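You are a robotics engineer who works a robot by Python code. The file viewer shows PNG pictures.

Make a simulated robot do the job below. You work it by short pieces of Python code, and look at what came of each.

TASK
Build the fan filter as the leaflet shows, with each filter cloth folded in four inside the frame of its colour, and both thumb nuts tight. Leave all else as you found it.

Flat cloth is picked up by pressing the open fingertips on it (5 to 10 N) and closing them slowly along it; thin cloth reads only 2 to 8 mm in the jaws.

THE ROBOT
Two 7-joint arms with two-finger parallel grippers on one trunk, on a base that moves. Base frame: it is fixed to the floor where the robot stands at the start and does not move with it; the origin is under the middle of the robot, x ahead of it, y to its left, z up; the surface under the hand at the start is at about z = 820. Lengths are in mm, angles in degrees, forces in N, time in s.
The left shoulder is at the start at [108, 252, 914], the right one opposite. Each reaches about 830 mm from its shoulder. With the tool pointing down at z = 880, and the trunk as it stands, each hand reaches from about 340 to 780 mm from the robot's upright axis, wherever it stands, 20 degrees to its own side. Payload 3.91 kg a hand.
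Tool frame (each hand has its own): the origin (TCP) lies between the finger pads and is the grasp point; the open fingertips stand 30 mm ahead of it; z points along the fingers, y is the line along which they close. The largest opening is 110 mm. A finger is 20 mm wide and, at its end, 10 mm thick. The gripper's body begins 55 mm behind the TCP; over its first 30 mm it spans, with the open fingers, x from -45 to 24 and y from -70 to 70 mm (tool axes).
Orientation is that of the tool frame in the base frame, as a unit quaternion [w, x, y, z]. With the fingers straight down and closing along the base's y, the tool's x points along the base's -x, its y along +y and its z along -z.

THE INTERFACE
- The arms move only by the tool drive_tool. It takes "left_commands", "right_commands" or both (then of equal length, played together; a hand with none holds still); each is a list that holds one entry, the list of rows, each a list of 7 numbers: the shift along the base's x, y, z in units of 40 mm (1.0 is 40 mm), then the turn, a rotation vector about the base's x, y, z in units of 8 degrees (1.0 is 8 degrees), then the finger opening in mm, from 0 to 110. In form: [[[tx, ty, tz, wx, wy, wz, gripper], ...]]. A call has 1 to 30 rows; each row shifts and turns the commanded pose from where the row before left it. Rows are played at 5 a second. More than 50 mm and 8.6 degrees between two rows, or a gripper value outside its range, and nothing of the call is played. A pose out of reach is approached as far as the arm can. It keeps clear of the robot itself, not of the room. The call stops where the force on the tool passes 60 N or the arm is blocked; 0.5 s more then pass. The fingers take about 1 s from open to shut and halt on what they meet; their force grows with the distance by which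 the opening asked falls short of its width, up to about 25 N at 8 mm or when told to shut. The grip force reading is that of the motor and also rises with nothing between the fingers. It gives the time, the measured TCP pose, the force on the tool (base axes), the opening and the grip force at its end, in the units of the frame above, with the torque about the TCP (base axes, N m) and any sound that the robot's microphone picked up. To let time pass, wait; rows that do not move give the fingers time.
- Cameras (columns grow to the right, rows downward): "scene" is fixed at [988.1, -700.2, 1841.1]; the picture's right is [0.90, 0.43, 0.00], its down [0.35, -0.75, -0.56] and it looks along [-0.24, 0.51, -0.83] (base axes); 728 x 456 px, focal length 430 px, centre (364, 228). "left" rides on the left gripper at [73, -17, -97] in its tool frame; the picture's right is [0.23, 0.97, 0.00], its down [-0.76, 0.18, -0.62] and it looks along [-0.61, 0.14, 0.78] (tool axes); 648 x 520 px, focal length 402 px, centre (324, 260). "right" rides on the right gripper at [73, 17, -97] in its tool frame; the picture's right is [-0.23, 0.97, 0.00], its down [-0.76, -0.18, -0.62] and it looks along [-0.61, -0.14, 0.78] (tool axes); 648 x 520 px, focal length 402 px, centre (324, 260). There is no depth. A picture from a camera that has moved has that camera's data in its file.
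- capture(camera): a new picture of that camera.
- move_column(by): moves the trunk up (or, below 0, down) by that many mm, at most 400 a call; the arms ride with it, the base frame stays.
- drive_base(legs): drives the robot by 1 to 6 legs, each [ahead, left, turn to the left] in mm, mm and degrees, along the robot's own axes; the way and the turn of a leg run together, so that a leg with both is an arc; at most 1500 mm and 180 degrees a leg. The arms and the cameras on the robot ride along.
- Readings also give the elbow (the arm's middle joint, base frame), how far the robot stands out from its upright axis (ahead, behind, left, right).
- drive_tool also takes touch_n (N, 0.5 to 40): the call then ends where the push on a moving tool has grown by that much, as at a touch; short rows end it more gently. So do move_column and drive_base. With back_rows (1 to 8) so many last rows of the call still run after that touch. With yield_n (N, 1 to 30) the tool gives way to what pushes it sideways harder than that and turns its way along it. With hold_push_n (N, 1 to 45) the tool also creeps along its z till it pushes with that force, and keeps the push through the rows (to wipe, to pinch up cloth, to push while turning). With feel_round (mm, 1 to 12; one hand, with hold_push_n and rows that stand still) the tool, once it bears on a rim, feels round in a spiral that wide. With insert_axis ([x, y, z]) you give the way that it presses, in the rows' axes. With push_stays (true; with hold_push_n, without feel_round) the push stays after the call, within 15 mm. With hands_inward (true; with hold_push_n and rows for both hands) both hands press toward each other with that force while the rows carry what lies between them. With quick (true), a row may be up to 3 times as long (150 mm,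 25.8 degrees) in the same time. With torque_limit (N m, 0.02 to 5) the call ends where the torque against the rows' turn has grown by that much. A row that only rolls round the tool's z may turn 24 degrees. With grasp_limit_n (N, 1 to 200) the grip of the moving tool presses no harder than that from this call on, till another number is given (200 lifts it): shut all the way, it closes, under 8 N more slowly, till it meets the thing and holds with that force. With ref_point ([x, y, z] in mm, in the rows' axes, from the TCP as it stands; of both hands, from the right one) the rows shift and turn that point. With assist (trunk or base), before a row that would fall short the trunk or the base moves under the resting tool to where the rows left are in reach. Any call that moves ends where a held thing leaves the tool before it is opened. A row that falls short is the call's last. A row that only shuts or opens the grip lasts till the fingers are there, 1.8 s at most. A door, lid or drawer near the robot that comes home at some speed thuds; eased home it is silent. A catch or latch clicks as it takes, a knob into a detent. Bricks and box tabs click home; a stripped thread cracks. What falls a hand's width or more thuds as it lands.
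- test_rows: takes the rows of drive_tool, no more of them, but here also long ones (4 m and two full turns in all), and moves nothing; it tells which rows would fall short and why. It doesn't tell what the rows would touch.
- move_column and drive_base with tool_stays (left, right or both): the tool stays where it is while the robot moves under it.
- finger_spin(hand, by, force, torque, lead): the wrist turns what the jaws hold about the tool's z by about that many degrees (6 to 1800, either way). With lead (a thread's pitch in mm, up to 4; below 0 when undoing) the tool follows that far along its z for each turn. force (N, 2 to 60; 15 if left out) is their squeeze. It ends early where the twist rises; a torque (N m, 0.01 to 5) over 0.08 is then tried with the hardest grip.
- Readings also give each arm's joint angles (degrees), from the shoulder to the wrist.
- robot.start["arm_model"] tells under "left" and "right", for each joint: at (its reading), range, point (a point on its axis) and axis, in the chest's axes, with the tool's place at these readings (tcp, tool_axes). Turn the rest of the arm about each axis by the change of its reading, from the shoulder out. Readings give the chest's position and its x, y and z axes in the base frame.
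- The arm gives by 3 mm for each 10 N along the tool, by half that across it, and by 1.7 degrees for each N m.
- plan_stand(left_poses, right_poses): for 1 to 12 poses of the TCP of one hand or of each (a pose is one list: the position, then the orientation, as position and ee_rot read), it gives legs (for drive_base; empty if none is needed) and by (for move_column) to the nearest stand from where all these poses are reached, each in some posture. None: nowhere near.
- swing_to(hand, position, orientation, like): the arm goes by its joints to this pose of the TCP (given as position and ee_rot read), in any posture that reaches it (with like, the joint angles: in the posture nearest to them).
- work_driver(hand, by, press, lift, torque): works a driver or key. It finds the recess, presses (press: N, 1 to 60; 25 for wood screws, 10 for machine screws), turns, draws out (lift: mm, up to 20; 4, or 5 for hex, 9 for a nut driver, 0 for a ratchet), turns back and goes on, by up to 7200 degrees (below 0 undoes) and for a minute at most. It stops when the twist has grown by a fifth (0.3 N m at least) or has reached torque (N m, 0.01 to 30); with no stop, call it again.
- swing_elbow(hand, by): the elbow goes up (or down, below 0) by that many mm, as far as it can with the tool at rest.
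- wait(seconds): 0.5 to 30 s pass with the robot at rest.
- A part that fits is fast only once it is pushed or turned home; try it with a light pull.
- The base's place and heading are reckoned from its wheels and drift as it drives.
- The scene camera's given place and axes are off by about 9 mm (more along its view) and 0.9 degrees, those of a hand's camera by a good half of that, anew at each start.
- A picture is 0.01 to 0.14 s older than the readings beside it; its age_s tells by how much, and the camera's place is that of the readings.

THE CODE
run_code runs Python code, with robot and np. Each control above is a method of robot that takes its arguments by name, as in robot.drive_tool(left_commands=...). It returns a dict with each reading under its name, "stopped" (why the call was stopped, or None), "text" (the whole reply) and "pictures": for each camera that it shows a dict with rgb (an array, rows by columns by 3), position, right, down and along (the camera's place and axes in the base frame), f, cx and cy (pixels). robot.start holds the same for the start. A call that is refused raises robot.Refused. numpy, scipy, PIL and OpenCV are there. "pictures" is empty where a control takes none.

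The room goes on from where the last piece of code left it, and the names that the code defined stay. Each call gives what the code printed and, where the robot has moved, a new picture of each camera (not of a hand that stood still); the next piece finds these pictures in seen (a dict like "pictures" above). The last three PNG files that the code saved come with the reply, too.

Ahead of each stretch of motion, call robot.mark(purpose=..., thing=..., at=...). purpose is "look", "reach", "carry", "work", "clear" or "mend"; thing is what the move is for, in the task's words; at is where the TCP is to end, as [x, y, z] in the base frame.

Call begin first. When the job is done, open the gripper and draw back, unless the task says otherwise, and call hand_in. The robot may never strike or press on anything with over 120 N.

Request:
begin()

```text
The code runs in /workdir/runs/start0.
t: 0.0
left_position: [482.7, 185.4, 973.8]
left_ee_rot: [-0.004, 0.001, 1.0, 0.0]
left_ft_force: [0.0, 0.0, 0.0]
left_ft_torque: [0.0, 0.0, 0.0]
left_grip_width: 110.0
left_grip_force: 0.1
left_joint angles: [151.7, 37.8, -73.3, 100.3, 114.4, -115.1, 70.4]
left_elbow: [366.9, 433.0, 1022.9]
right_position: [430.3, -250.6, 950.5]
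right_ee_rot: [0.002, 0.001, 1.0, -0.003]
right_ft_force: [0.0, 0.0, 0.0]
right_ft_torque: [0.0, 0.0, 0.0]
right_grip_width: 110.0
right_grip_force: 0.0
right_joint angles: [149.5, 52.5, -70.1, 115.4, 117.5, -115.4, 71.3]
right_elbow: [317.9, -498.9, 996.9]
trunk travel left (down, up): [-175.0, 339.0]
robot x, y, heading: [0.7, -1.1, 0.1]
stands out: [530.0, 320.0, 500.0, 570.0]
chest position: [93.3, 0.1, 926.5]
chest axes: [[0.761, 0.0, -0.6488], [0.0, 1.0, 0.0], [0.6488, 0.0, 0.761]]
at 0 s; pictures: scene, right, left
```

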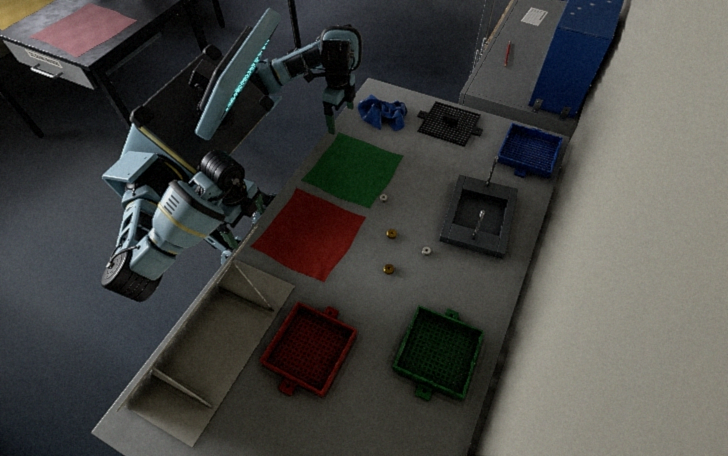

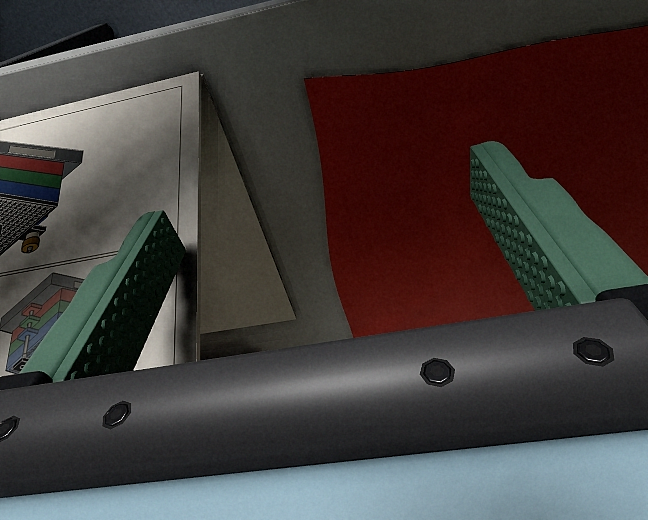

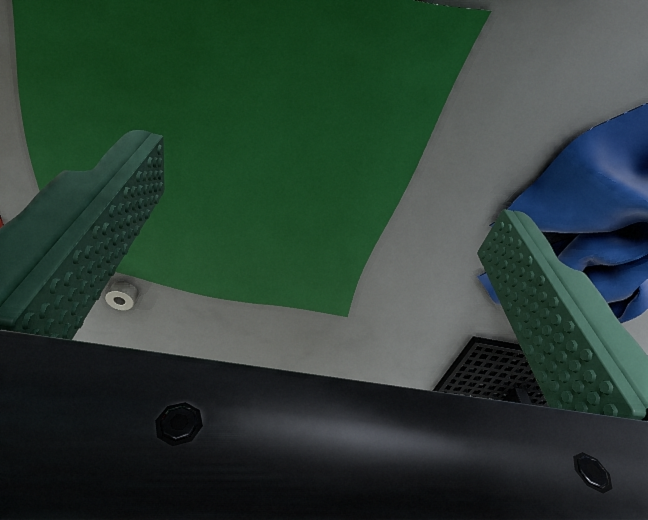

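```python
from PIL import Image
import cv2, os
print(os.getcwd())
print(robot.start.keys())
P=robot.start['pictures']
for k,v in P.items():
    print(k,{a:(b if a!='rgb' else b.shape) for a,b in v.items()})
print(robot.start['arm_model'])
def save(img,name,scale=1,box=None,gamma=1.0):
    im=np.asarray(img)
    if box: im=im[box[1]:box[3],box[0]:box[2]]
    im=(255*(im/255.)**gamma).astype(np.uint8)
    if scale!=1: im=cv2.resize(im,None,fx=scale,fy=scale,interpolation=cv2.INTER_CUBIC)
    Image.fromarray(im).save(name)
s=[robot.capture(camera='scene')['pictures']['scene']['rgb'].astype(float) for i in range(8)]
S=np.mean(s,0)
save(S,'a.png',4,(330,70,590,290),0.6)
save(S,'b.png',3,(80,170,510,456),0.6)
save(P['right']['rgb'],'c.png',3,(0,50,330,420),0.7)
```

```text
/workdir/runs/start0
dict_keys(['stopped', 'text', 't', 'left_position', 'left_ee_rot', 'left_ft_force', 'left_ft_torque', 'left_grip_width', 'left_grip_force', 'left_joint angles', 'left_elbow', 'right_position', 'right_ee_rot', 'right_ft_force', 'right_ft_torque', 'right_grip_width', 'right_grip_force', 'right_joint angles', 'right_elbow', 'trunk travel left (down, up)', 'robot x, y, heading', 'stands out', 'chest position', 'chest axes', 'pictures', 'arm_model'])
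scene {'position': array([ 988.1, -700.2, 1841.1]), 'right': array([0.9041, 0.4272, 0.    ]), 'down': array([ 0.3526, -0.7461, -0.5648]), 'along': array([-0.2413,  0.5106, -0.8252]), 'f': 430.4, 'cx': 364.0, 'cy': 228.0, 'age_s': 0.126, 'rgb': (456, 728, 3)}
right {'position': array([ 356.8, -233.2, 1046.4]), 'right': array([ 0.2282,  0.9736, -0.005 ]), 'down': array([ 0.7585, -0.1746,  0.6279]), 'along': array([ 0.6105, -0.1471, -0.7782]), 'f': 401.8, 'cx': 324.0, 'cy': 260.0, 'age_s': 0.111, 'rgb': (520, 648, 3)}
left {'position': array([ 411.2,  167.8, 1070.5]), 'right': array([-0.2255,  0.9742,  0.0022]), 'down': array([0.7667, 0.176 , 0.6175]), 'along': array([ 0.6012,  0.1409, -0.7866]), 'f': 401.8, 'cx': 324.0, 'cy': 260.0, 'age_s': 0.11, 'rgb': (520, 648, 3)}
{'left': {'at': [151.72, 37.85, -73.32, 100.3, 114.42, -115.15, 70.45], 'range': [[-66.0, 170.0], [-23.0, 147.0], [-147.0, 147.0], [2.0, 144.0], [-164.0, 164.0], [-115.0, 115.0], [-172.0, 172.0]], 'point': [[20.0, 182.0, 0.0], [20.0, 252.0, 0.0], [57.4, 313.3, 69.4], [145.3, 433.5, 251.0], [152.4, 363.6, 326.1], [143.6, 185.2, 434.4], [179.0, 185.2, 392.3]], 'axis': [[0.0, -1.0, 0.0], [-0.8807, 0.0, 0.4738], [-0.3741, -0.6135, -0.6954], [0.927, -0.2267, -0.2987], [0.0417, 0.854, -0.5187], [-0.7226, -0.3327, -0.6059], [-0.6423, -0.0007, 0.7665]], 'slides': [False, False, False, False, False, False, False], 'tcp': [265.7, 185.3, 288.8], 'tool_axes': [[-0.7665, 0.0021, -0.6423], [0.0011, 1.0, 0.0019], [0.6423, 0.0007, -0.7665]]}, 'right': {'at': [149.55, 52.48, -70.09, 115.43, 117.49, -115.43, 71.32], 'range': [[-66.0, 170.0], [-23.0, 147.0], [-147.0, 147.0], [2.0, 144.0], [-164.0, 164.0], [-115.0, 115.0], [-172.0, 172.0]], 'point': [[20.0, -182.0, 0.0], [20.0, -252.0, 0.0], [50.8, -331.2, 52.4], [125.3, -498.8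, 199.2], [129.2, -428.6, 274.2], [117.4, -249.4, 380.9], [153.3, -249.7, 339.2]], 'axis': [[0.0, -1.0, 0.0], [0.8621, 0.0, -0.5068], [0.3087, -0.7931, 0.525], [-0.9474, -0.2074, 0.2437], [-0.0563, 0.8578, 0.5109], [0.7168, -0.3215, 0.6187], [0.6519, -0.006, -0.7583]], 'slides': [False, False, False, False, False, False, False], 'tcp': [241.3, -250.5, 236.8], 'tool_axes': [[-0.7583, 0.0012, -0.6519], [0.0049, 1.0, -0.0038], [0.6519, -0.006, -0.7583]]}}
at 0 s; pictures: a.png, b.png, c.png
```

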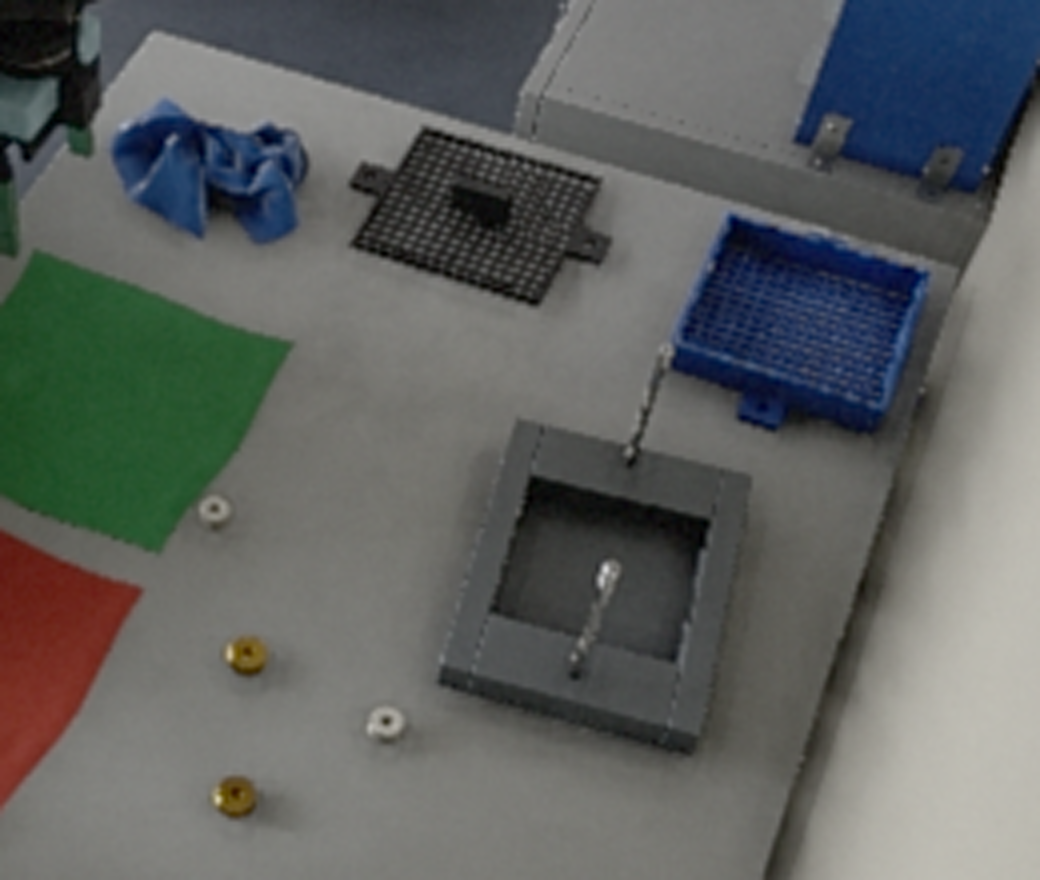

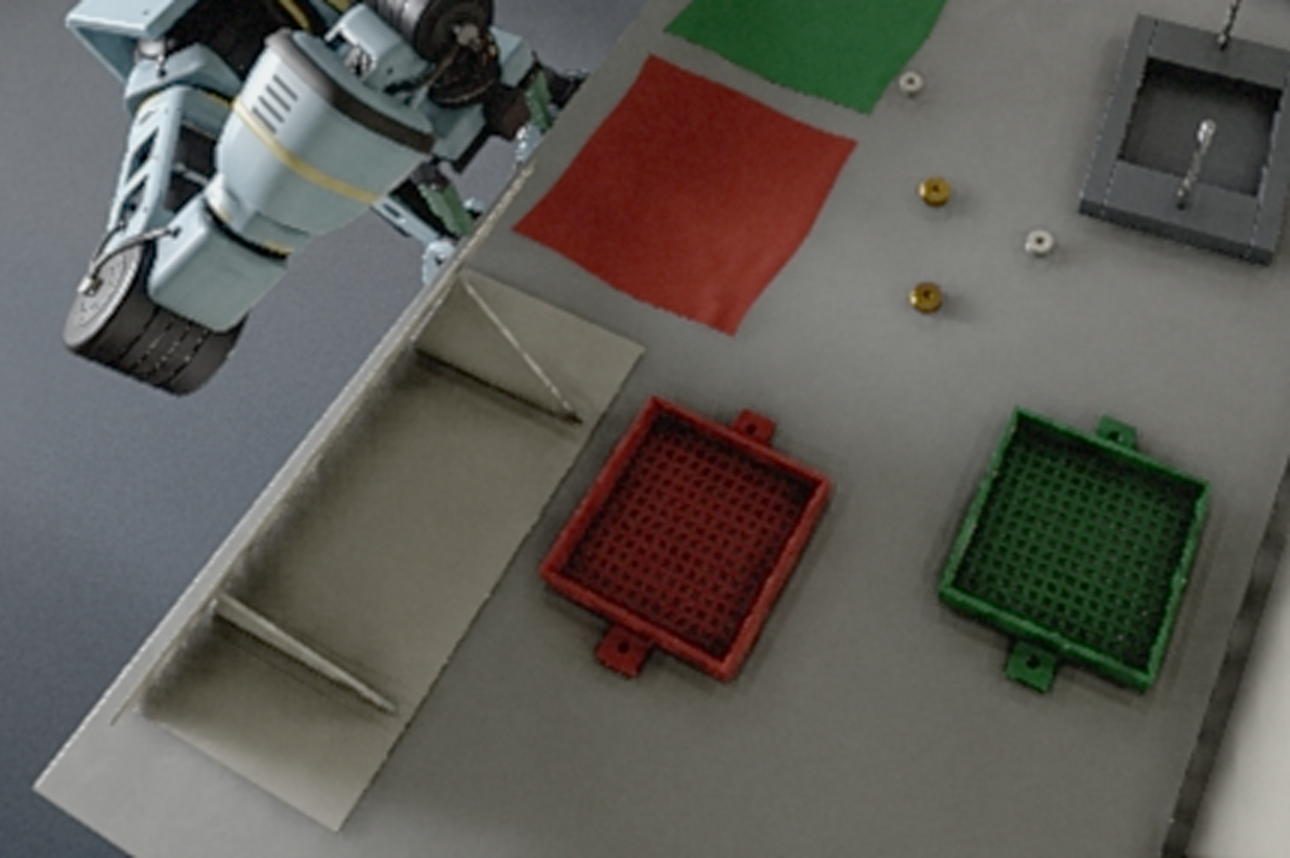

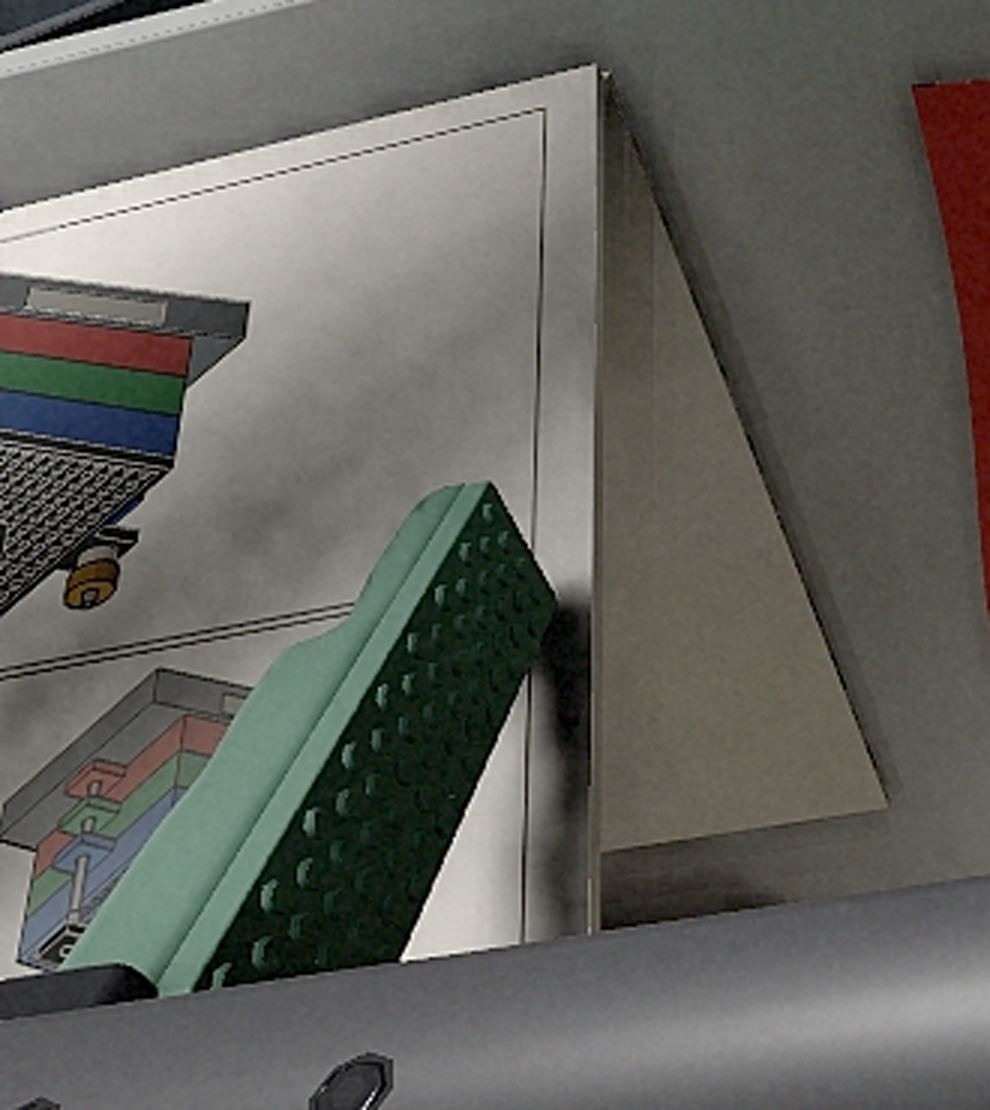

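```python
def ray(c,u,v):
    d=np.array(c['along'])+np.array(c['right'])*(u-c['cx'])/c['f']+np.array(c['down'])*(v-c['cy'])/c['f']
    return d/np.linalg.norm(d)
def onz(c,u,v,z):
    d=ray(c,u,v);p=np.array(c['position']);return p+d*(z-p[2])/d[2]
def proj(c,X):
    X=np.asarray(X,float)-np.array(c['position'])
    z=X@np.array(c['along'])
    return np.stack([c['cx']+c['f']*(X@np.array(c['right']))/z,c['cy']+c['f']*(X@np.array(c['down']))/z],-1)
def tri(*obs):
    A=np.zeros((3,3));b=np.zeros(3)
    for c,u,v in obs:
        d=ray(c,u,v);M=np.eye(3)-np.outer(d,d);A+=M;b+=M@np.array(c['position'])
    X=np.linalg.solve(A,b)
    return X,[np.round(proj(c,X)-[u,v],1) for c,u,v in obs]
def top(c,z,x0,x1,y0,y1,s=1.0,img=None,name=None,gamma=0.6,grid=50):
    # up = +x, left = +y
    img=c['rgb'] if img is None else img
    xs=np.arange(x1,x0,-1/s);ys=np.arange(y1,y0,-1/s)
    Y,X=np.meshgrid(ys,xs)
    W=np.stack([X,Y,np.full_like(X,z)],-1)
    uv=proj(c,W).astype(np.float32)
    o=cv2.remap(np.asarray(img,np.float32),uv[...,0],uv[...,1],cv2.INTER_CUBIC)
    o=(255*(np.clip(o,0,255)/255)**gamma).astype(np.uint8).copy()
    if grid:
        ov=o.copy()
        for x in np.arange(np.ceil(x0/grid)*grid,x1,grid):
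            r=int(round((x1-x)*s));cv2.line(ov,(0,r),(o.shape[1],r),(255,255,0),1)
        for y in np.arange(np.ceil(y0/grid)*grid,y1,grid):
            q=int(round((y1-y)*s));cv2.line(ov,(q,0),(q,o.shape[0]),(255,255,0),1)
        o=cv2.addWeighted(ov,0.3,o,0.7,0)
        for x in np.arange(np.ceil(x0/grid)*grid,x1,grid):
            r=int(round((x1-x)*s));cv2.putText(o,str(int(x)),(0,r-2),0,0.4,(255,255,0),1)
        for y in np.arange(np.ceil(y0/grid)*grid,y1,grid):
            q=int(round((y1-y)*s));cv2.putText(o,str(int(y)),(q+1,10),0,0.4,(255,255,0),1)
    if name: Image.fromarray(o).save(name)
    return o
SC=P['scene']
top(SC,820,330,1080,-800,560,1.1,S,'a.png');
top(P['left'],820,350,800,-50,450,1.6,None,'b.png');
top(P['right'],820,350,800,-450,50,1.6,None,'c.png');
print(tri((SC,330+160/4,70+549/4),(P['left'],117,273)))
print(tri((SC,330+293/4,70+343/4),(P['left'],349,317)))
print(tri((SC,330+37/4,70+253/4),(P['left'],491,11)))
print(tri((SC,80+514/3,170+230/3),(P['right'],305,78)))
print(tri((SC,80+645/3,170+349/3),(P['right'],296,319)))
```

```text
(array([670.62664983,  34.03136362, 793.11165829]), [array([ 2.7, -1.4]), array([-7.2, -8.4])])
(array([678.19803245, 255.77908392, 803.98137539]), [array([-0.4,  0.4]), array([1.2, 1.4])])
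(array([422.84405003, 281.1118948 , 778.23648934]), [array([-1.3,  0.6]), array([3.2, 8.1])])
(array([ 418.879827  , -255.60356855,  800.55799572]), [array([-1.6,  0.8]), array([7.9, 3.4])])
(array([ 600.51877769, -313.40254679,  811.36373874]), [array([-0.9,  0.7]), array([3.1, 1. ])])
at 0 s; pictures: a.png, b.png, c.png
```

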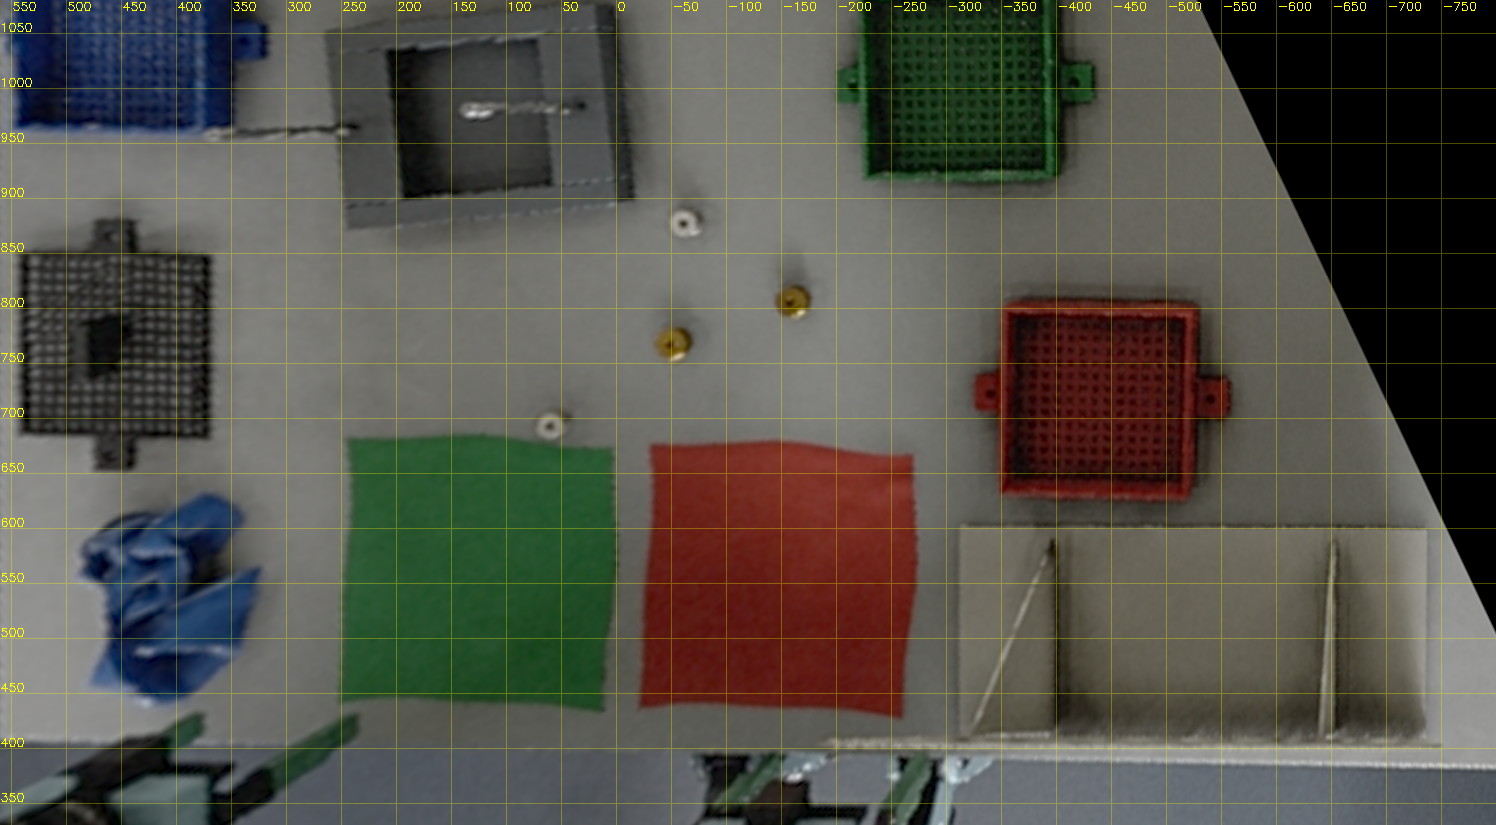

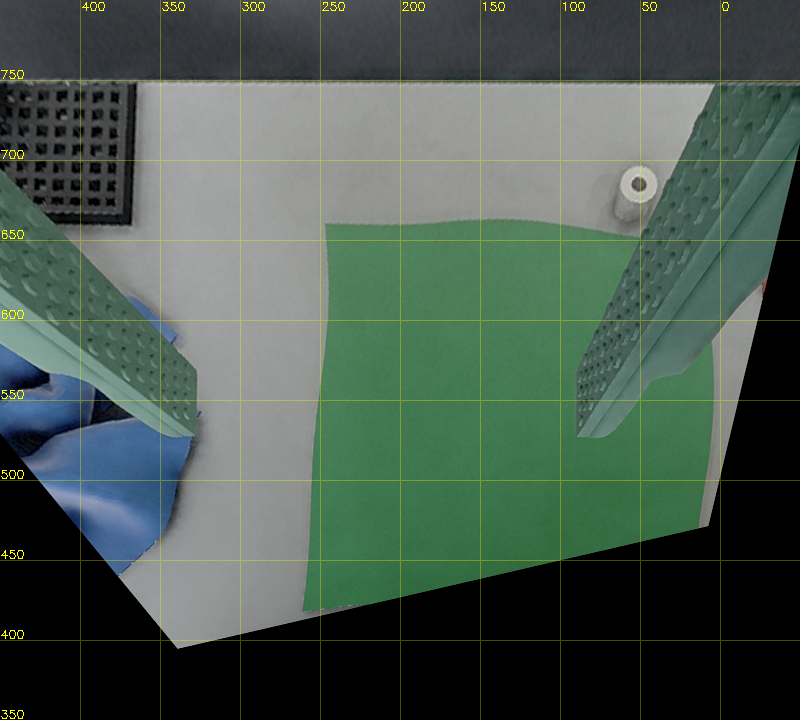

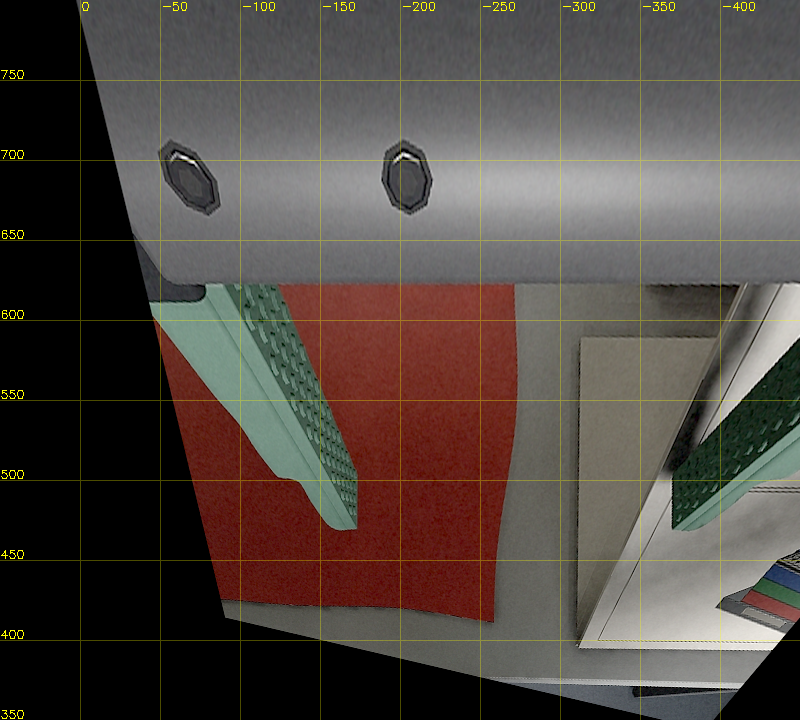

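```python
from scipy.spatial.transform import Rotation as Rot, Slerp
def q2R(q): return Rot.from_quat([q[1],q[2],q[3],q[0]])
def R2q(R):
    q=R.as_quat();return [float(q[3]),float(q[0]),float(q[1]),float(q[2])]
DOWN=q2R([0,0,1,0])
def ori(yaw=0,pitch=0,roll=0):
    # pitch>0: fingers point forward (+x before yaw); roll>0: fingers point to +y before yaw
    return Rot.from_euler('z',yaw,degrees=True)*Rot.from_euler('y',-pitch,degrees=True)*Rot.from_euler('x',roll,degrees=True)*DOWN
ST=dict(robot.start)
GR={'left':110.,'right':110.}
def upd(r):
    for k,v in r.items():
        if k!='pictures': ST[k]=v
    return r
def pose(h): return np.array(ST[h+'_position'],float),q2R(ST[h+'_ee_rot'])
CAMT={'left':(np.array([73,-17,-97.]),),'right':(np.array([73,17,-97.]),)}
for h in ('left','right'):
    p,R=pose(h);c=P[h]
    CAMT[h]={k:(R.inv().apply(np.array(c[k])-(p if k=='position' else 0))) for k in ('position','right','down','along')}
print(CAMT)
def camat(h,p,R):
    c={k:R.apply(v) for k,v in CAMT[h].items()};c['position']=c['position']+p
    c.update(f=401.8,cx=324.,cy=260.);return c
def rows_to(h,wps,step=40,astep=7.5,start=None,g0=None):
    # wps: list of (pos,R,grip[,n])
    p,R=pose(h) if start is None else start
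    g=GR[h] if g0 is None else g0
    rows=[]
    for w in wps:
        p1=p if w[0] is None else np.array(w[0],float);R1=R if w[1] is None else w[1];g1=g if w[2] is None else w[2]
        rv=(R1*R.inv()).as_rotvec(degrees=True)
        n=max(1,int(np.ceil(max(np.linalg.norm(p1-p)/step,np.linalg.norm(rv)/astep)-1e-6)))
        if len(w)>3: n=w[3]
        for i in range(n):
            rows.append([*((p1-p)/n/40),*(rv/n/8),float(g+(g1-g)*(i+1)/n)])
        p,R,g=p1,R1,g1
    return [[float(x) for x in r] for r in rows]
def test(**kw):
    r=robot.test_rows(**{k+'_commands':[v] for k,v in kw.items()});print(r['text']);return r
LF=np.array([[398,-310,820],[398,-735,820],[540,-735,1066],[540,-310,1066.]])
for p,o in [((270,-480,1080),(0,30,0)),((280,-450,1100),(-15,30,0)),((250,-500,1080),(0,40,0)),((260,-400,1130),(-15,35,0))]:
    c=camat('right',np.array(p,float),ori(*o));print(p,o,np.round(proj(c,LF)).tolist())
    test(right=rows_to('right',[((390,-260,1000),None,None),(p,ori(*o),None)]))
save(S,'a.png',4,(60,0,380,310),0.5)
```

```text
{'left': {'position': array([ 72.23595649, -17.74373596, -96.12505617]), 'right': array([ 2.27458300e-01,  9.73747042e-01, -3.88166801e-04]), 'down': array([-0.76138202,  0.17752808, -0.62361233]), 'along': array([-0.60719046,  0.14210839,  0.78176644])}, 'right': {'position': array([ 73.1496857 ,  16.67676373, -96.29552966]), 'right': array([-2.26242199e-01,  9.74069640e-01,  6.58754777e-05]), 'down': array([-0.76135485, -0.17683526, -0.62380598]), 'along': array([-0.6076689 , -0.14120273,  0.78150125])}}
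(270, -480, 1080) (0, 30, 0) [[532.0, -31.0], [52.0, 97.0], [132.0, 382.0], [573.0, 317.0]]
right hand would fall short: row 3, 4, 5, 6, 7, 8, 9 (row 3: joint 1, 6 at its end (1 is at the shoulder); short by 16.0 mm and 2.0 degrees; another posture of the arm reaches the last pose; with assist the robot looks for a place from which the rows are in reach)
(280, -450, 1100) (-15, 30, 0) [[537.0, -123.0], [108.0, 120.0], [200.0, 362.0], [637.0, 268.0]]
right hand would fall short: row 3, 4, 5, 6, 7, 8, 9 (row 3: joint 1, 6 at its end (1 is at the shoulder); short by 18.0 mm and 2.0 degrees; another posture of the arm reaches the last pose; with assist the robot looks for a place from which the rows are in reach)
(250, -500, 1080) (0, 40, 0) [[562.0, -96.0], [50.0, 50.0], [159.0, 333.0], [572.0, 265.0]]
right hand would fall short: row 3, 4, 5, 6, 7, 8, 9, 10 (row 3: joint 1, 6 at its end (1 is at the shoulder); short by 13.0 mm and 2.0 degrees; another posture of the arm reaches the last pose; with assist the robot looks for a place from which the rows are in reach)
(260, -400, 1130) (-15, 35, 0) [[458.0, -126.0], [80.0, 98.0], [178.0, 320.0], [544.0, 232.0]]
right hand would fall short: row 3, 4, 5, 6, 7, 8 (row 3: joint 1, 6 at its end (1 is at the shoulder); short by 21.0 mm and 3.0 degrees; another posture of the arm reaches the last pose; with assist the robot looks for a place from which the rows are in reach)
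at 0 s; pictures: scene, a.png
```

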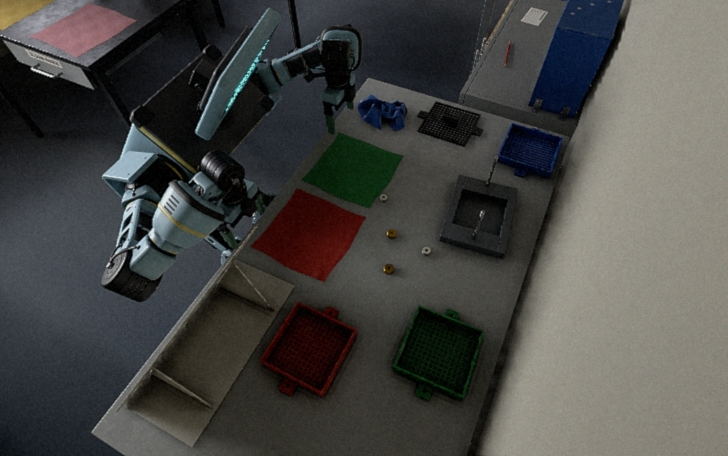

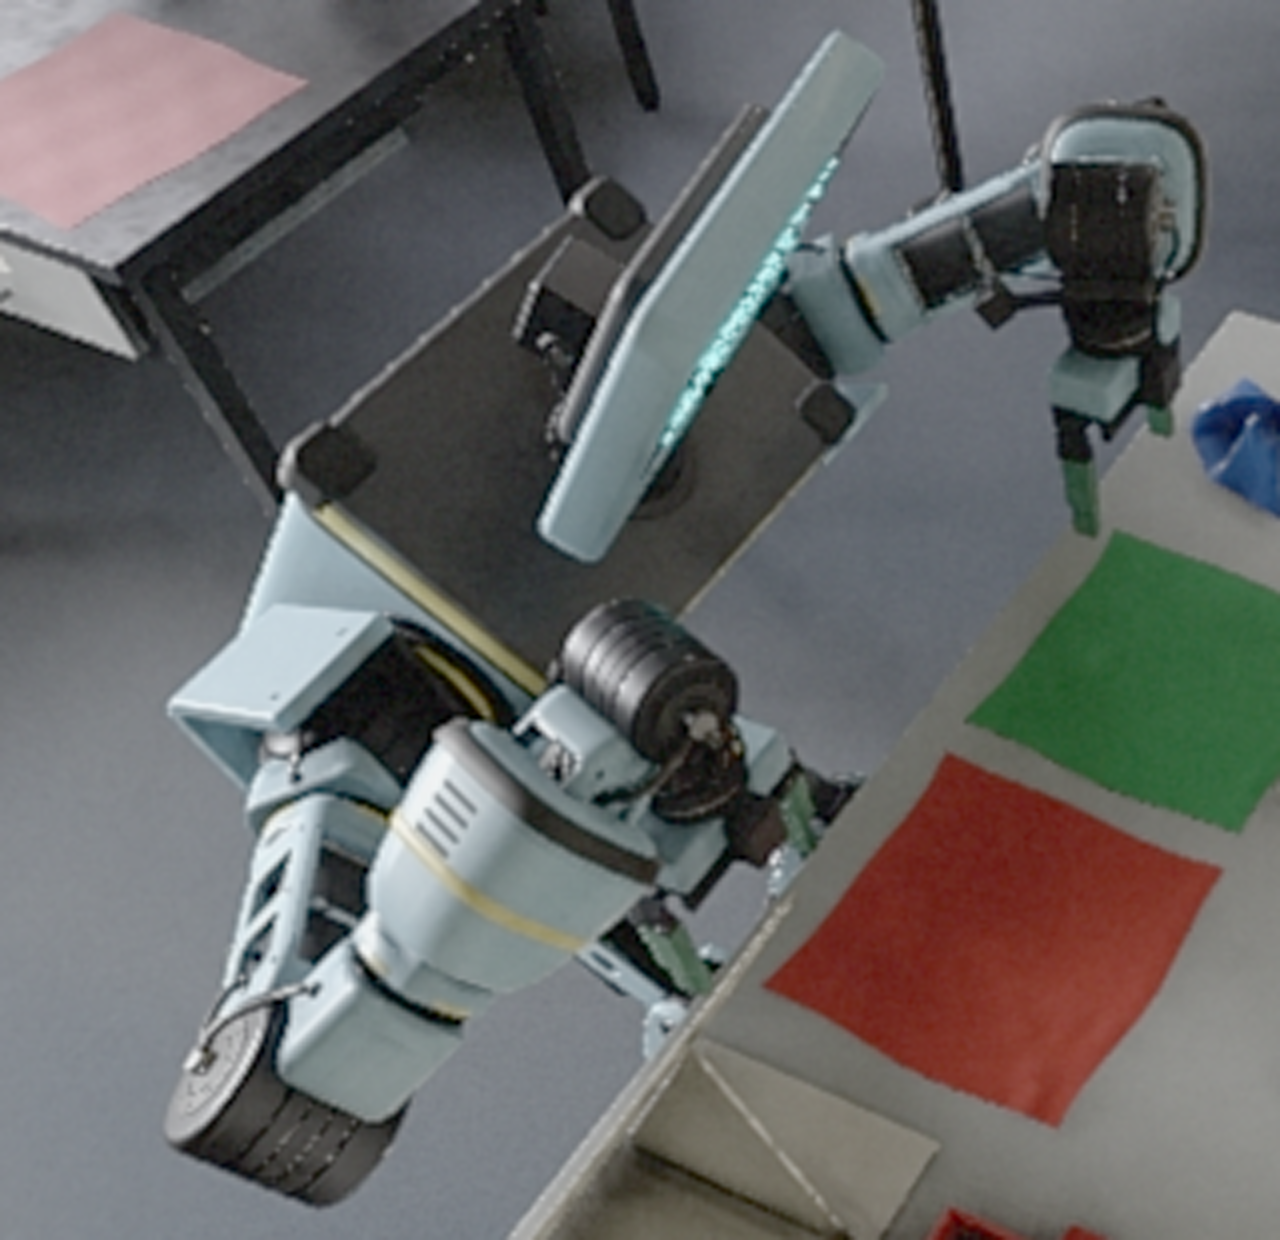

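```python
def PZ(p,R=DOWN): return [*map(float,p),*R2q(R)]
for l,r in [([PZ((980,130,900)),PZ((980,130,1020))],None),
            (None,[PZ((1000,-300,860))]),
            ([PZ((1040,440,860))],None),
            ([PZ((970,220,900)),PZ((970,220,1020))],[PZ((980,20,900)),PZ((980,20,1020))]),
            (None,[PZ((270,-480,1080),ori(0,30))]),
            ([PZ((440,240,850)),PZ((660,240,850))],[PZ((440,20,850)),PZ((660,20,850))]),
            ]:
    kw={}
    if l: kw['left_poses']=l
    if r: kw['right_poses']=r
    o=robot.plan_stand(**kw);print(o['text'])
# kinematic model
AM=robot.start['arm_model']
def fk(h,q,chest=None):
    m=AM[h];R=np.eye(3);t=np.zeros(3);pts=[]
    for i in range(7):
        a=np.array(m['axis'][i]);a=a/np.linalg.norm(a);p=np.array(m['point'][i])
        pts.append(R@p+t)
        Ri=Rot.from_rotvec(a*np.radians(q[i]-m['at'][i])).as_matrix()
        t=t+R@(p-Ri@p);R=R@Ri
    tcp=R@np.array(m['tcp'])+t;Rt=R@np.array(m['tool_axes']).T
    cp,cR=chest if chest is not None else (np.array(ST['chest position']),np.array(ST['chest axes']).T)
    return cR@tcp+cp,cR@Rt,np.array(pts)@cR.T+cp
for h in('left','right'):
    p,R,pts=fk(h,ST[h+'_joint angles']);print(p.round(1),R.round(2),pts.round(0))
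```

```text
legs: [[300.0, -75.0, 0.0], [0.0, 0.0, -30.0]]
by: 300.0
legs: [[300.0, -75.0, 0.0], [0.0, 0.0, 15.0]]
by: 200.0
legs: [[375.0, 150.0, 0.0], [0.0, 0.0, -15.0]]
by: 300.0
legs: [[375.0, 150.0, 0.0]]
by: 300.0
legs: []
by: 0.0
legs: [[75.0, 150.0, 0.0]]
by: 0.0
[482.9 184.9 973.8] [[-1.    0.   -0.01]
 [ 0.    1.    0.  ]
 [ 0.01  0.   -1.  ]] [[ 109.  182.  914.]
 [ 109.  252.  914.]
 [ 182.  313.  942.]
 [ 367.  433. 1023.]
 [ 421.  363. 1076.]
 [ 484.  185. 1164.]
 [ 484.  185. 1109.]]
[ 430.7 -250.4  949.9] [[-1.    0.    0.  ]
 [ 0.    1.   -0.01]
 [-0.   -0.01 -1.  ]] [[ 109. -182.  914.]
 [ 109. -252.  914.]
 [ 166. -331.  933.]
 [ 318. -499.  997.]
 [ 370. -429. 1051.]
 [ 430. -250. 1140.]
 [ 430. -250. 1085.]]
at 0 s; pictures: scene
```

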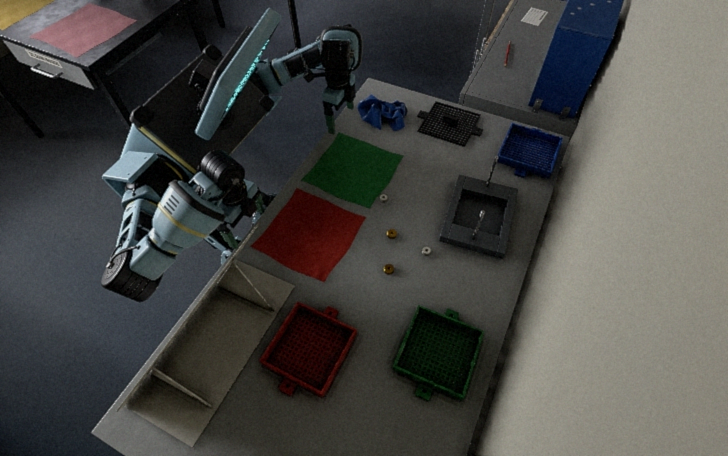

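```python
robot.mark(purpose='look',thing='leaflet',at=[430,-250,1250])
r=upd(robot.move_column(by=300));print(r['text'])
```

```text
t: 4.1
left_position: [483.7, 185.5, 1271.6]
left_ee_rot: [-0.003, 0.002, 1.0, -0.001]
left_ft_force: [0.5, 0.1, -0.1]
left_ft_torque: [-0.01, 0.06, 0.01]
left_grip_width: 110.0
left_grip_force: 0.1
left_joint angles: [125.8, 32.0, -77.2, 84.1, 106.1, -114.3, 57.3]
left_elbow: [311.9, 404.0, 1327.9]
right_position: [430.7, -250.7, 1248.4]
right_ee_rot: [0.0, 0.001, 1.0, -0.002]
right_ft_force: [-0.1, 0.0, -0.6]
right_ft_torque: [-0.01, -0.01, 0.0]
right_grip_width: 110.0
right_grip_force: 0.0
right_joint angles: [122.6, 46.7, -73.6, 101.3, 108.0, -115.2, 60.4]
right_elbow: [269.9, -473.9, 1299.9]
trunk travel left (down, up): [-475.0, 39.0]
robot x, y, heading: [0.7, -1.1, 0.1]
stands out: [540.0, 280.0, 480.0, 550.0]
chest position: [14.4, -0.1, 1227.1]
chest axes: [[0.9608, 0.0, -0.2773], [0.0, 1.0, 0.0], [0.2773, 0.0, 0.9608]]
at 4 s; pictures: scene, right, left
```

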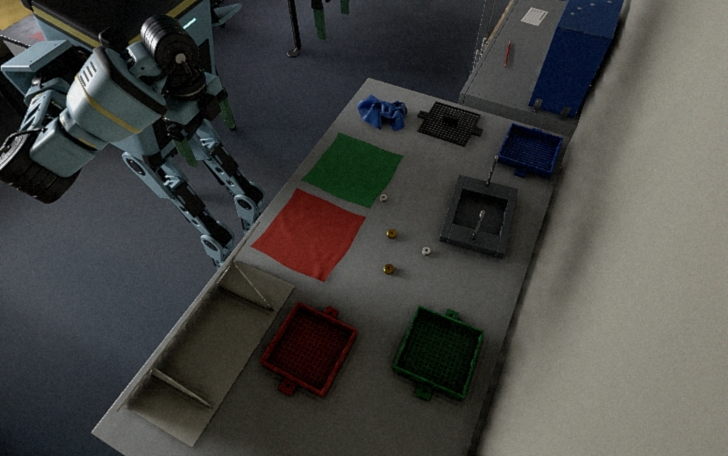

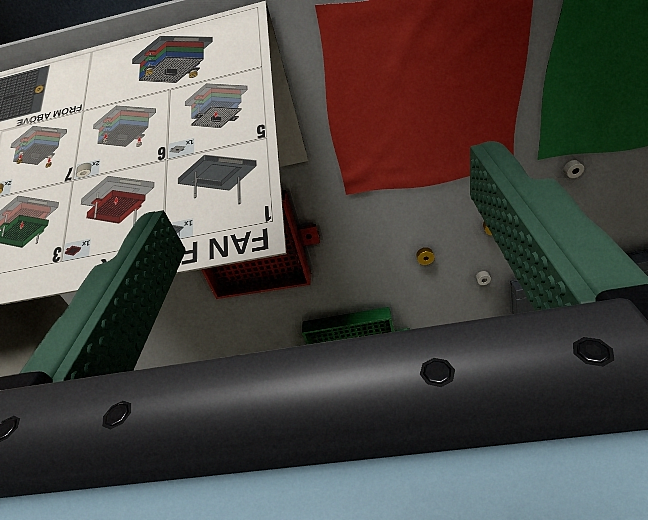

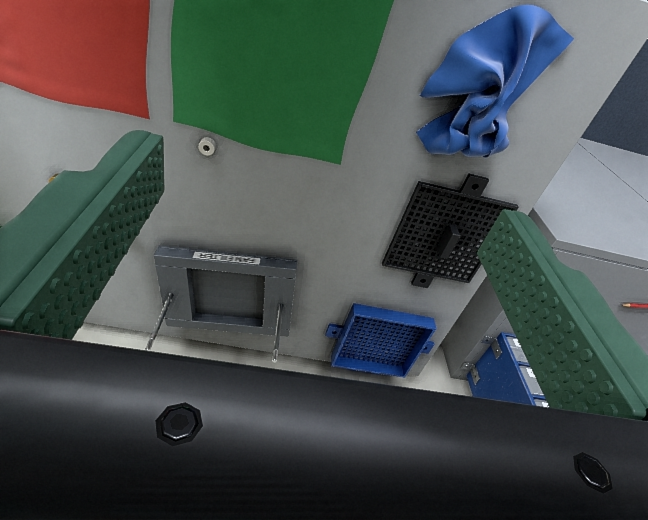

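```python
def grab(cam,n=6):
    cs=[robot.capture(camera=cam)['pictures'][cam] for i in range(n)]
    c=dict(cs[-1]);c['rgb']=np.mean([x['rgb'].astype(np.float32) for x in cs],0);return c
L1=grab('left');R1=grab('right');S1=grab('scene',8)
def plane(c,O,ex,ey,w,h,s,name,gamma=0.8):
    U,V=np.meshgrid(np.arange(0,w,1/s),np.arange(0,h,1/s))
    W=np.array(O)+U[...,None]*np.array(ex)+V[...,None]*np.array(ey)
    uv=proj(c,W).astype(np.float32)
    o=cv2.remap(np.asarray(c['rgb'],np.float32),uv[...,0],uv[...,1],cv2.INTER_CUBIC)
    o=(255*(np.clip(o,0,255)/255)**gamma).astype(np.uint8);Image.fromarray(o).save(name)
print(tri((R1,265,2),(P['right'],199,72)))
print(tri((R1,286,256),(SC,264,216)))
plane(R1,(560,-300,1100),(0,-1,0),(-0.5,0,-0.866),450,340,3,'a.png')
save(L1['rgb'][::-1,::-1],'b.png',3,(60,120,520,520),0.7)
for h,p,o in [('right',(270,-480,1100),(0,25,0)),('right',(300,-500,1130),(0,20,0))]:
    c=camat('right',np.array(p,float),ori(*o));print(p,o,np.round(proj(c,LF)).tolist())
    test(right=rows_to('right',[(p,ori(*o),None)]))
```

```text
(array([ 396.03882005, -311.84476794,  818.0377817 ]), [array([0.1, 0.2]), array([-0.3, -0.2])])
(array([ 553.71951796, -304.64074925, 1085.53956282]), [array([9.8, 3.6]), array([-3.5,  2. ])])
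(270, -480, 1100) (0, 25, 0) [[521.0, -8.0], [73.0, 108.0], [133.0, 386.0], [573.0, 321.0]]
every row is in reach
(300, -500, 1130) (0, 20, 0) [[539.0, -33.0], [92.0, 86.0], [136.0, 370.0], [606.0, 298.0]]
every row is in reach
at 4 s; pictures: scene, a.png, b.png
```

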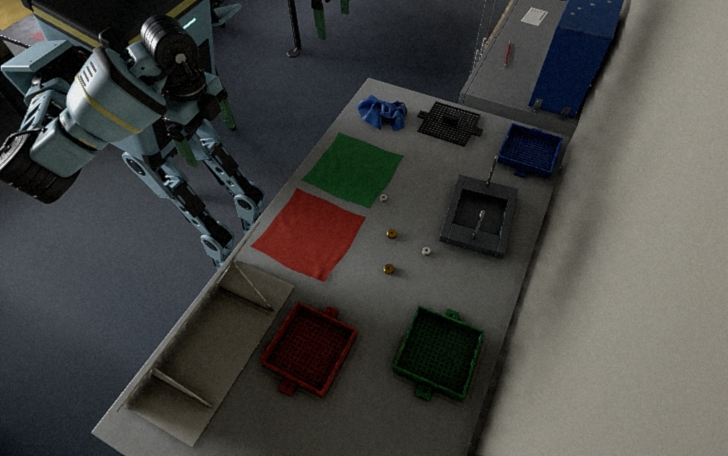

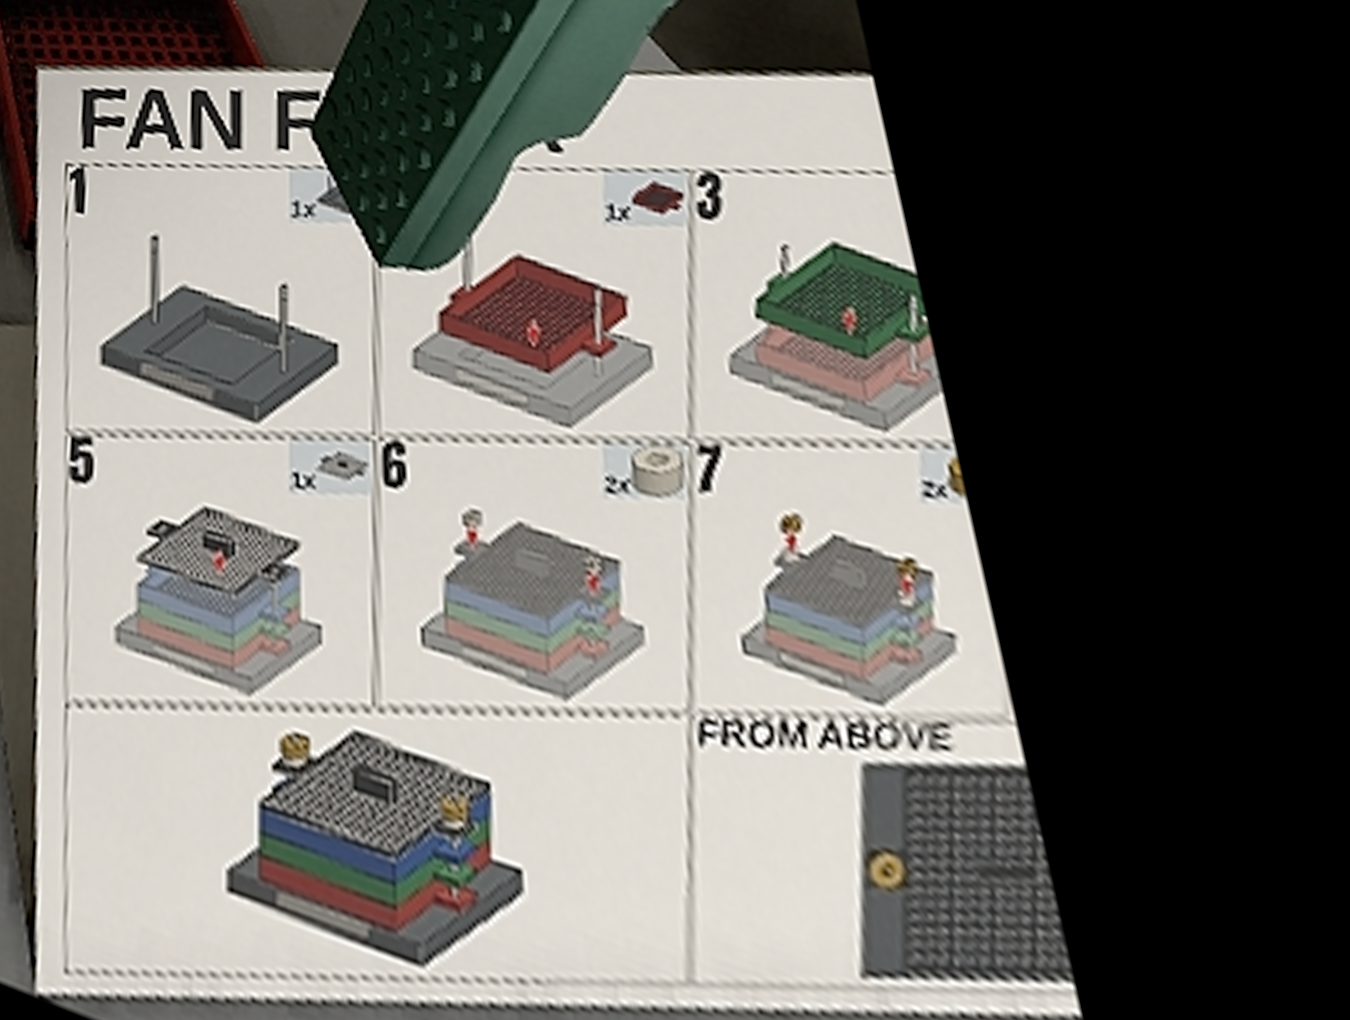

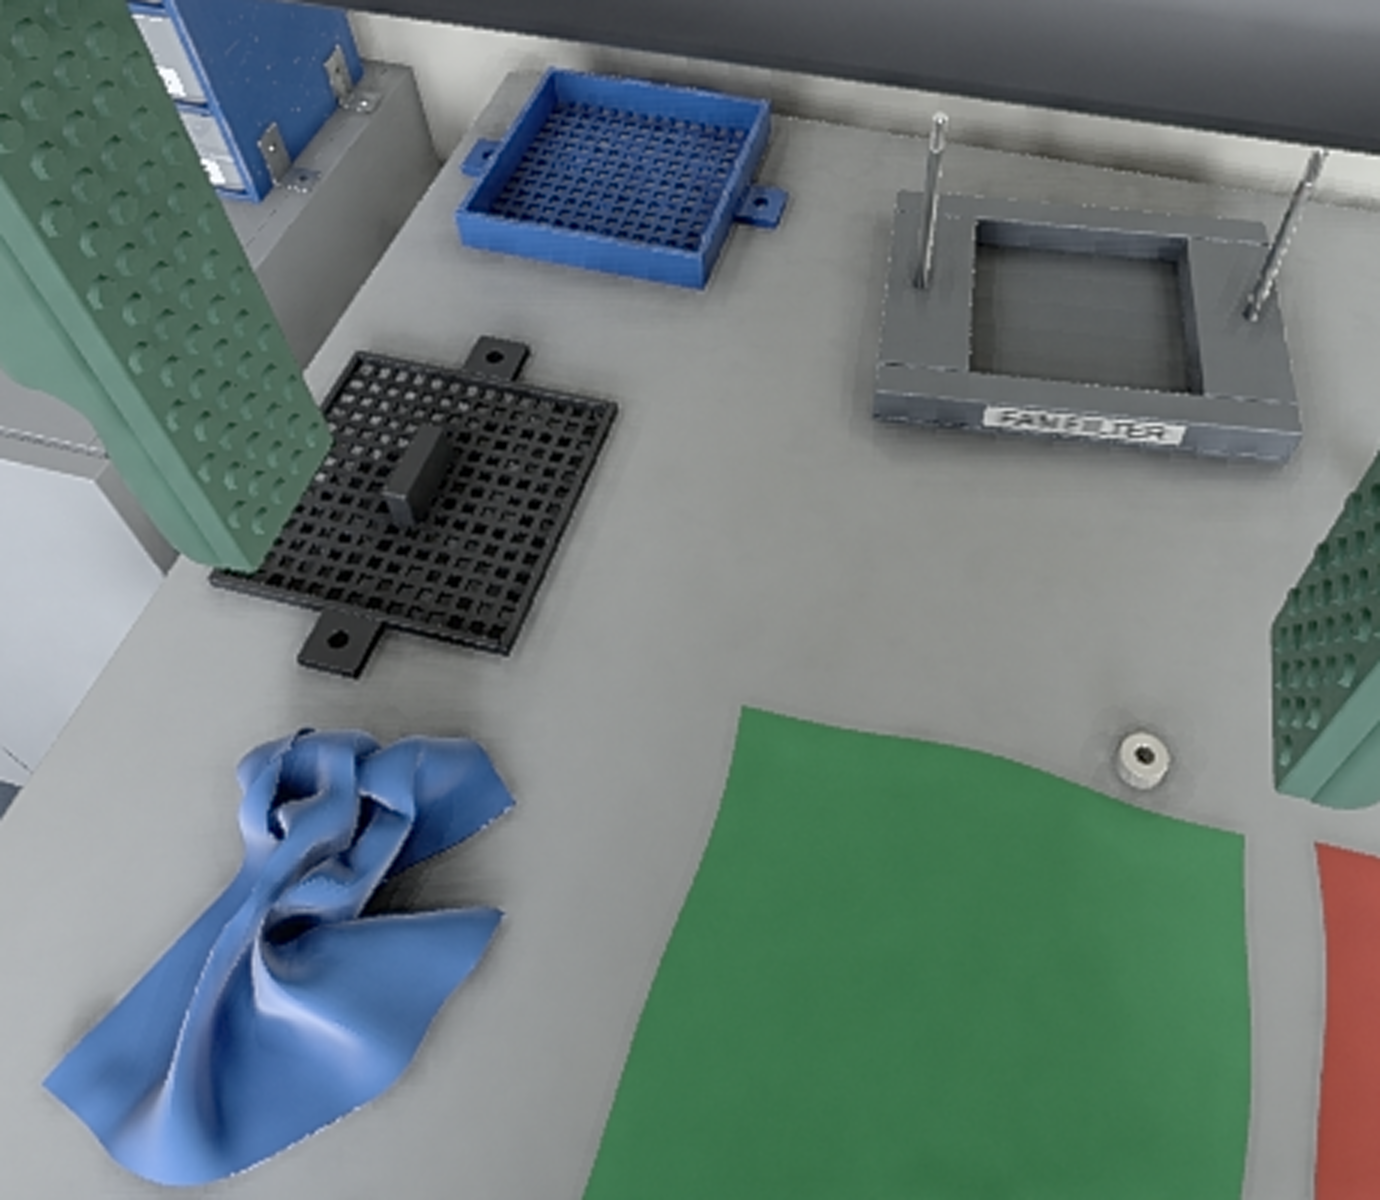

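```python
save(S1['rgb'],'a.png',4,(0,0,330,300),0.5)
top(L1,820,400,1150,-150,620,1.6,None,'b.png',0.8);
top(R1,820,350,1150,-600,200,1.5,None,'c.png',0.7);
for uv in [(220,262),(250,225),(135,165),(205,135)]:
    print(uv,[onz(SC,*uv,z).round(0) for z in (0,200,400,600,800)])
```

```text
(220, 262) [array([-104.,  -47.,    0.]), array([  15., -118.,  200.]), array([ 133., -189.,  400.]), array([ 252., -260.,  600.]), array([ 371., -331.,  800.])]
(250, 225) [array([-95., 202.,   0.]), array([ 22., 104., 200.]), array([140.,   6., 400.]), array([258., -92., 600.]), array([ 376., -190.,  800.])]
(135, 165) [array([-931.,  273.,    0.]), array([-722.,  167.,  200.]), array([-514.,   62.,  400.]), array([-306.,  -44.,  600.]), array([ -97., -150.,  800.])]
(205, 135) [array([-718.,  646.,    0.]), array([-532.,  499.,  200.]), array([-347.,  353.,  400.]), array([-162.,  207.,  600.]), array([ 24.,  61., 800.])]
at 4 s; pictures: a.png, b.png, c.png
```

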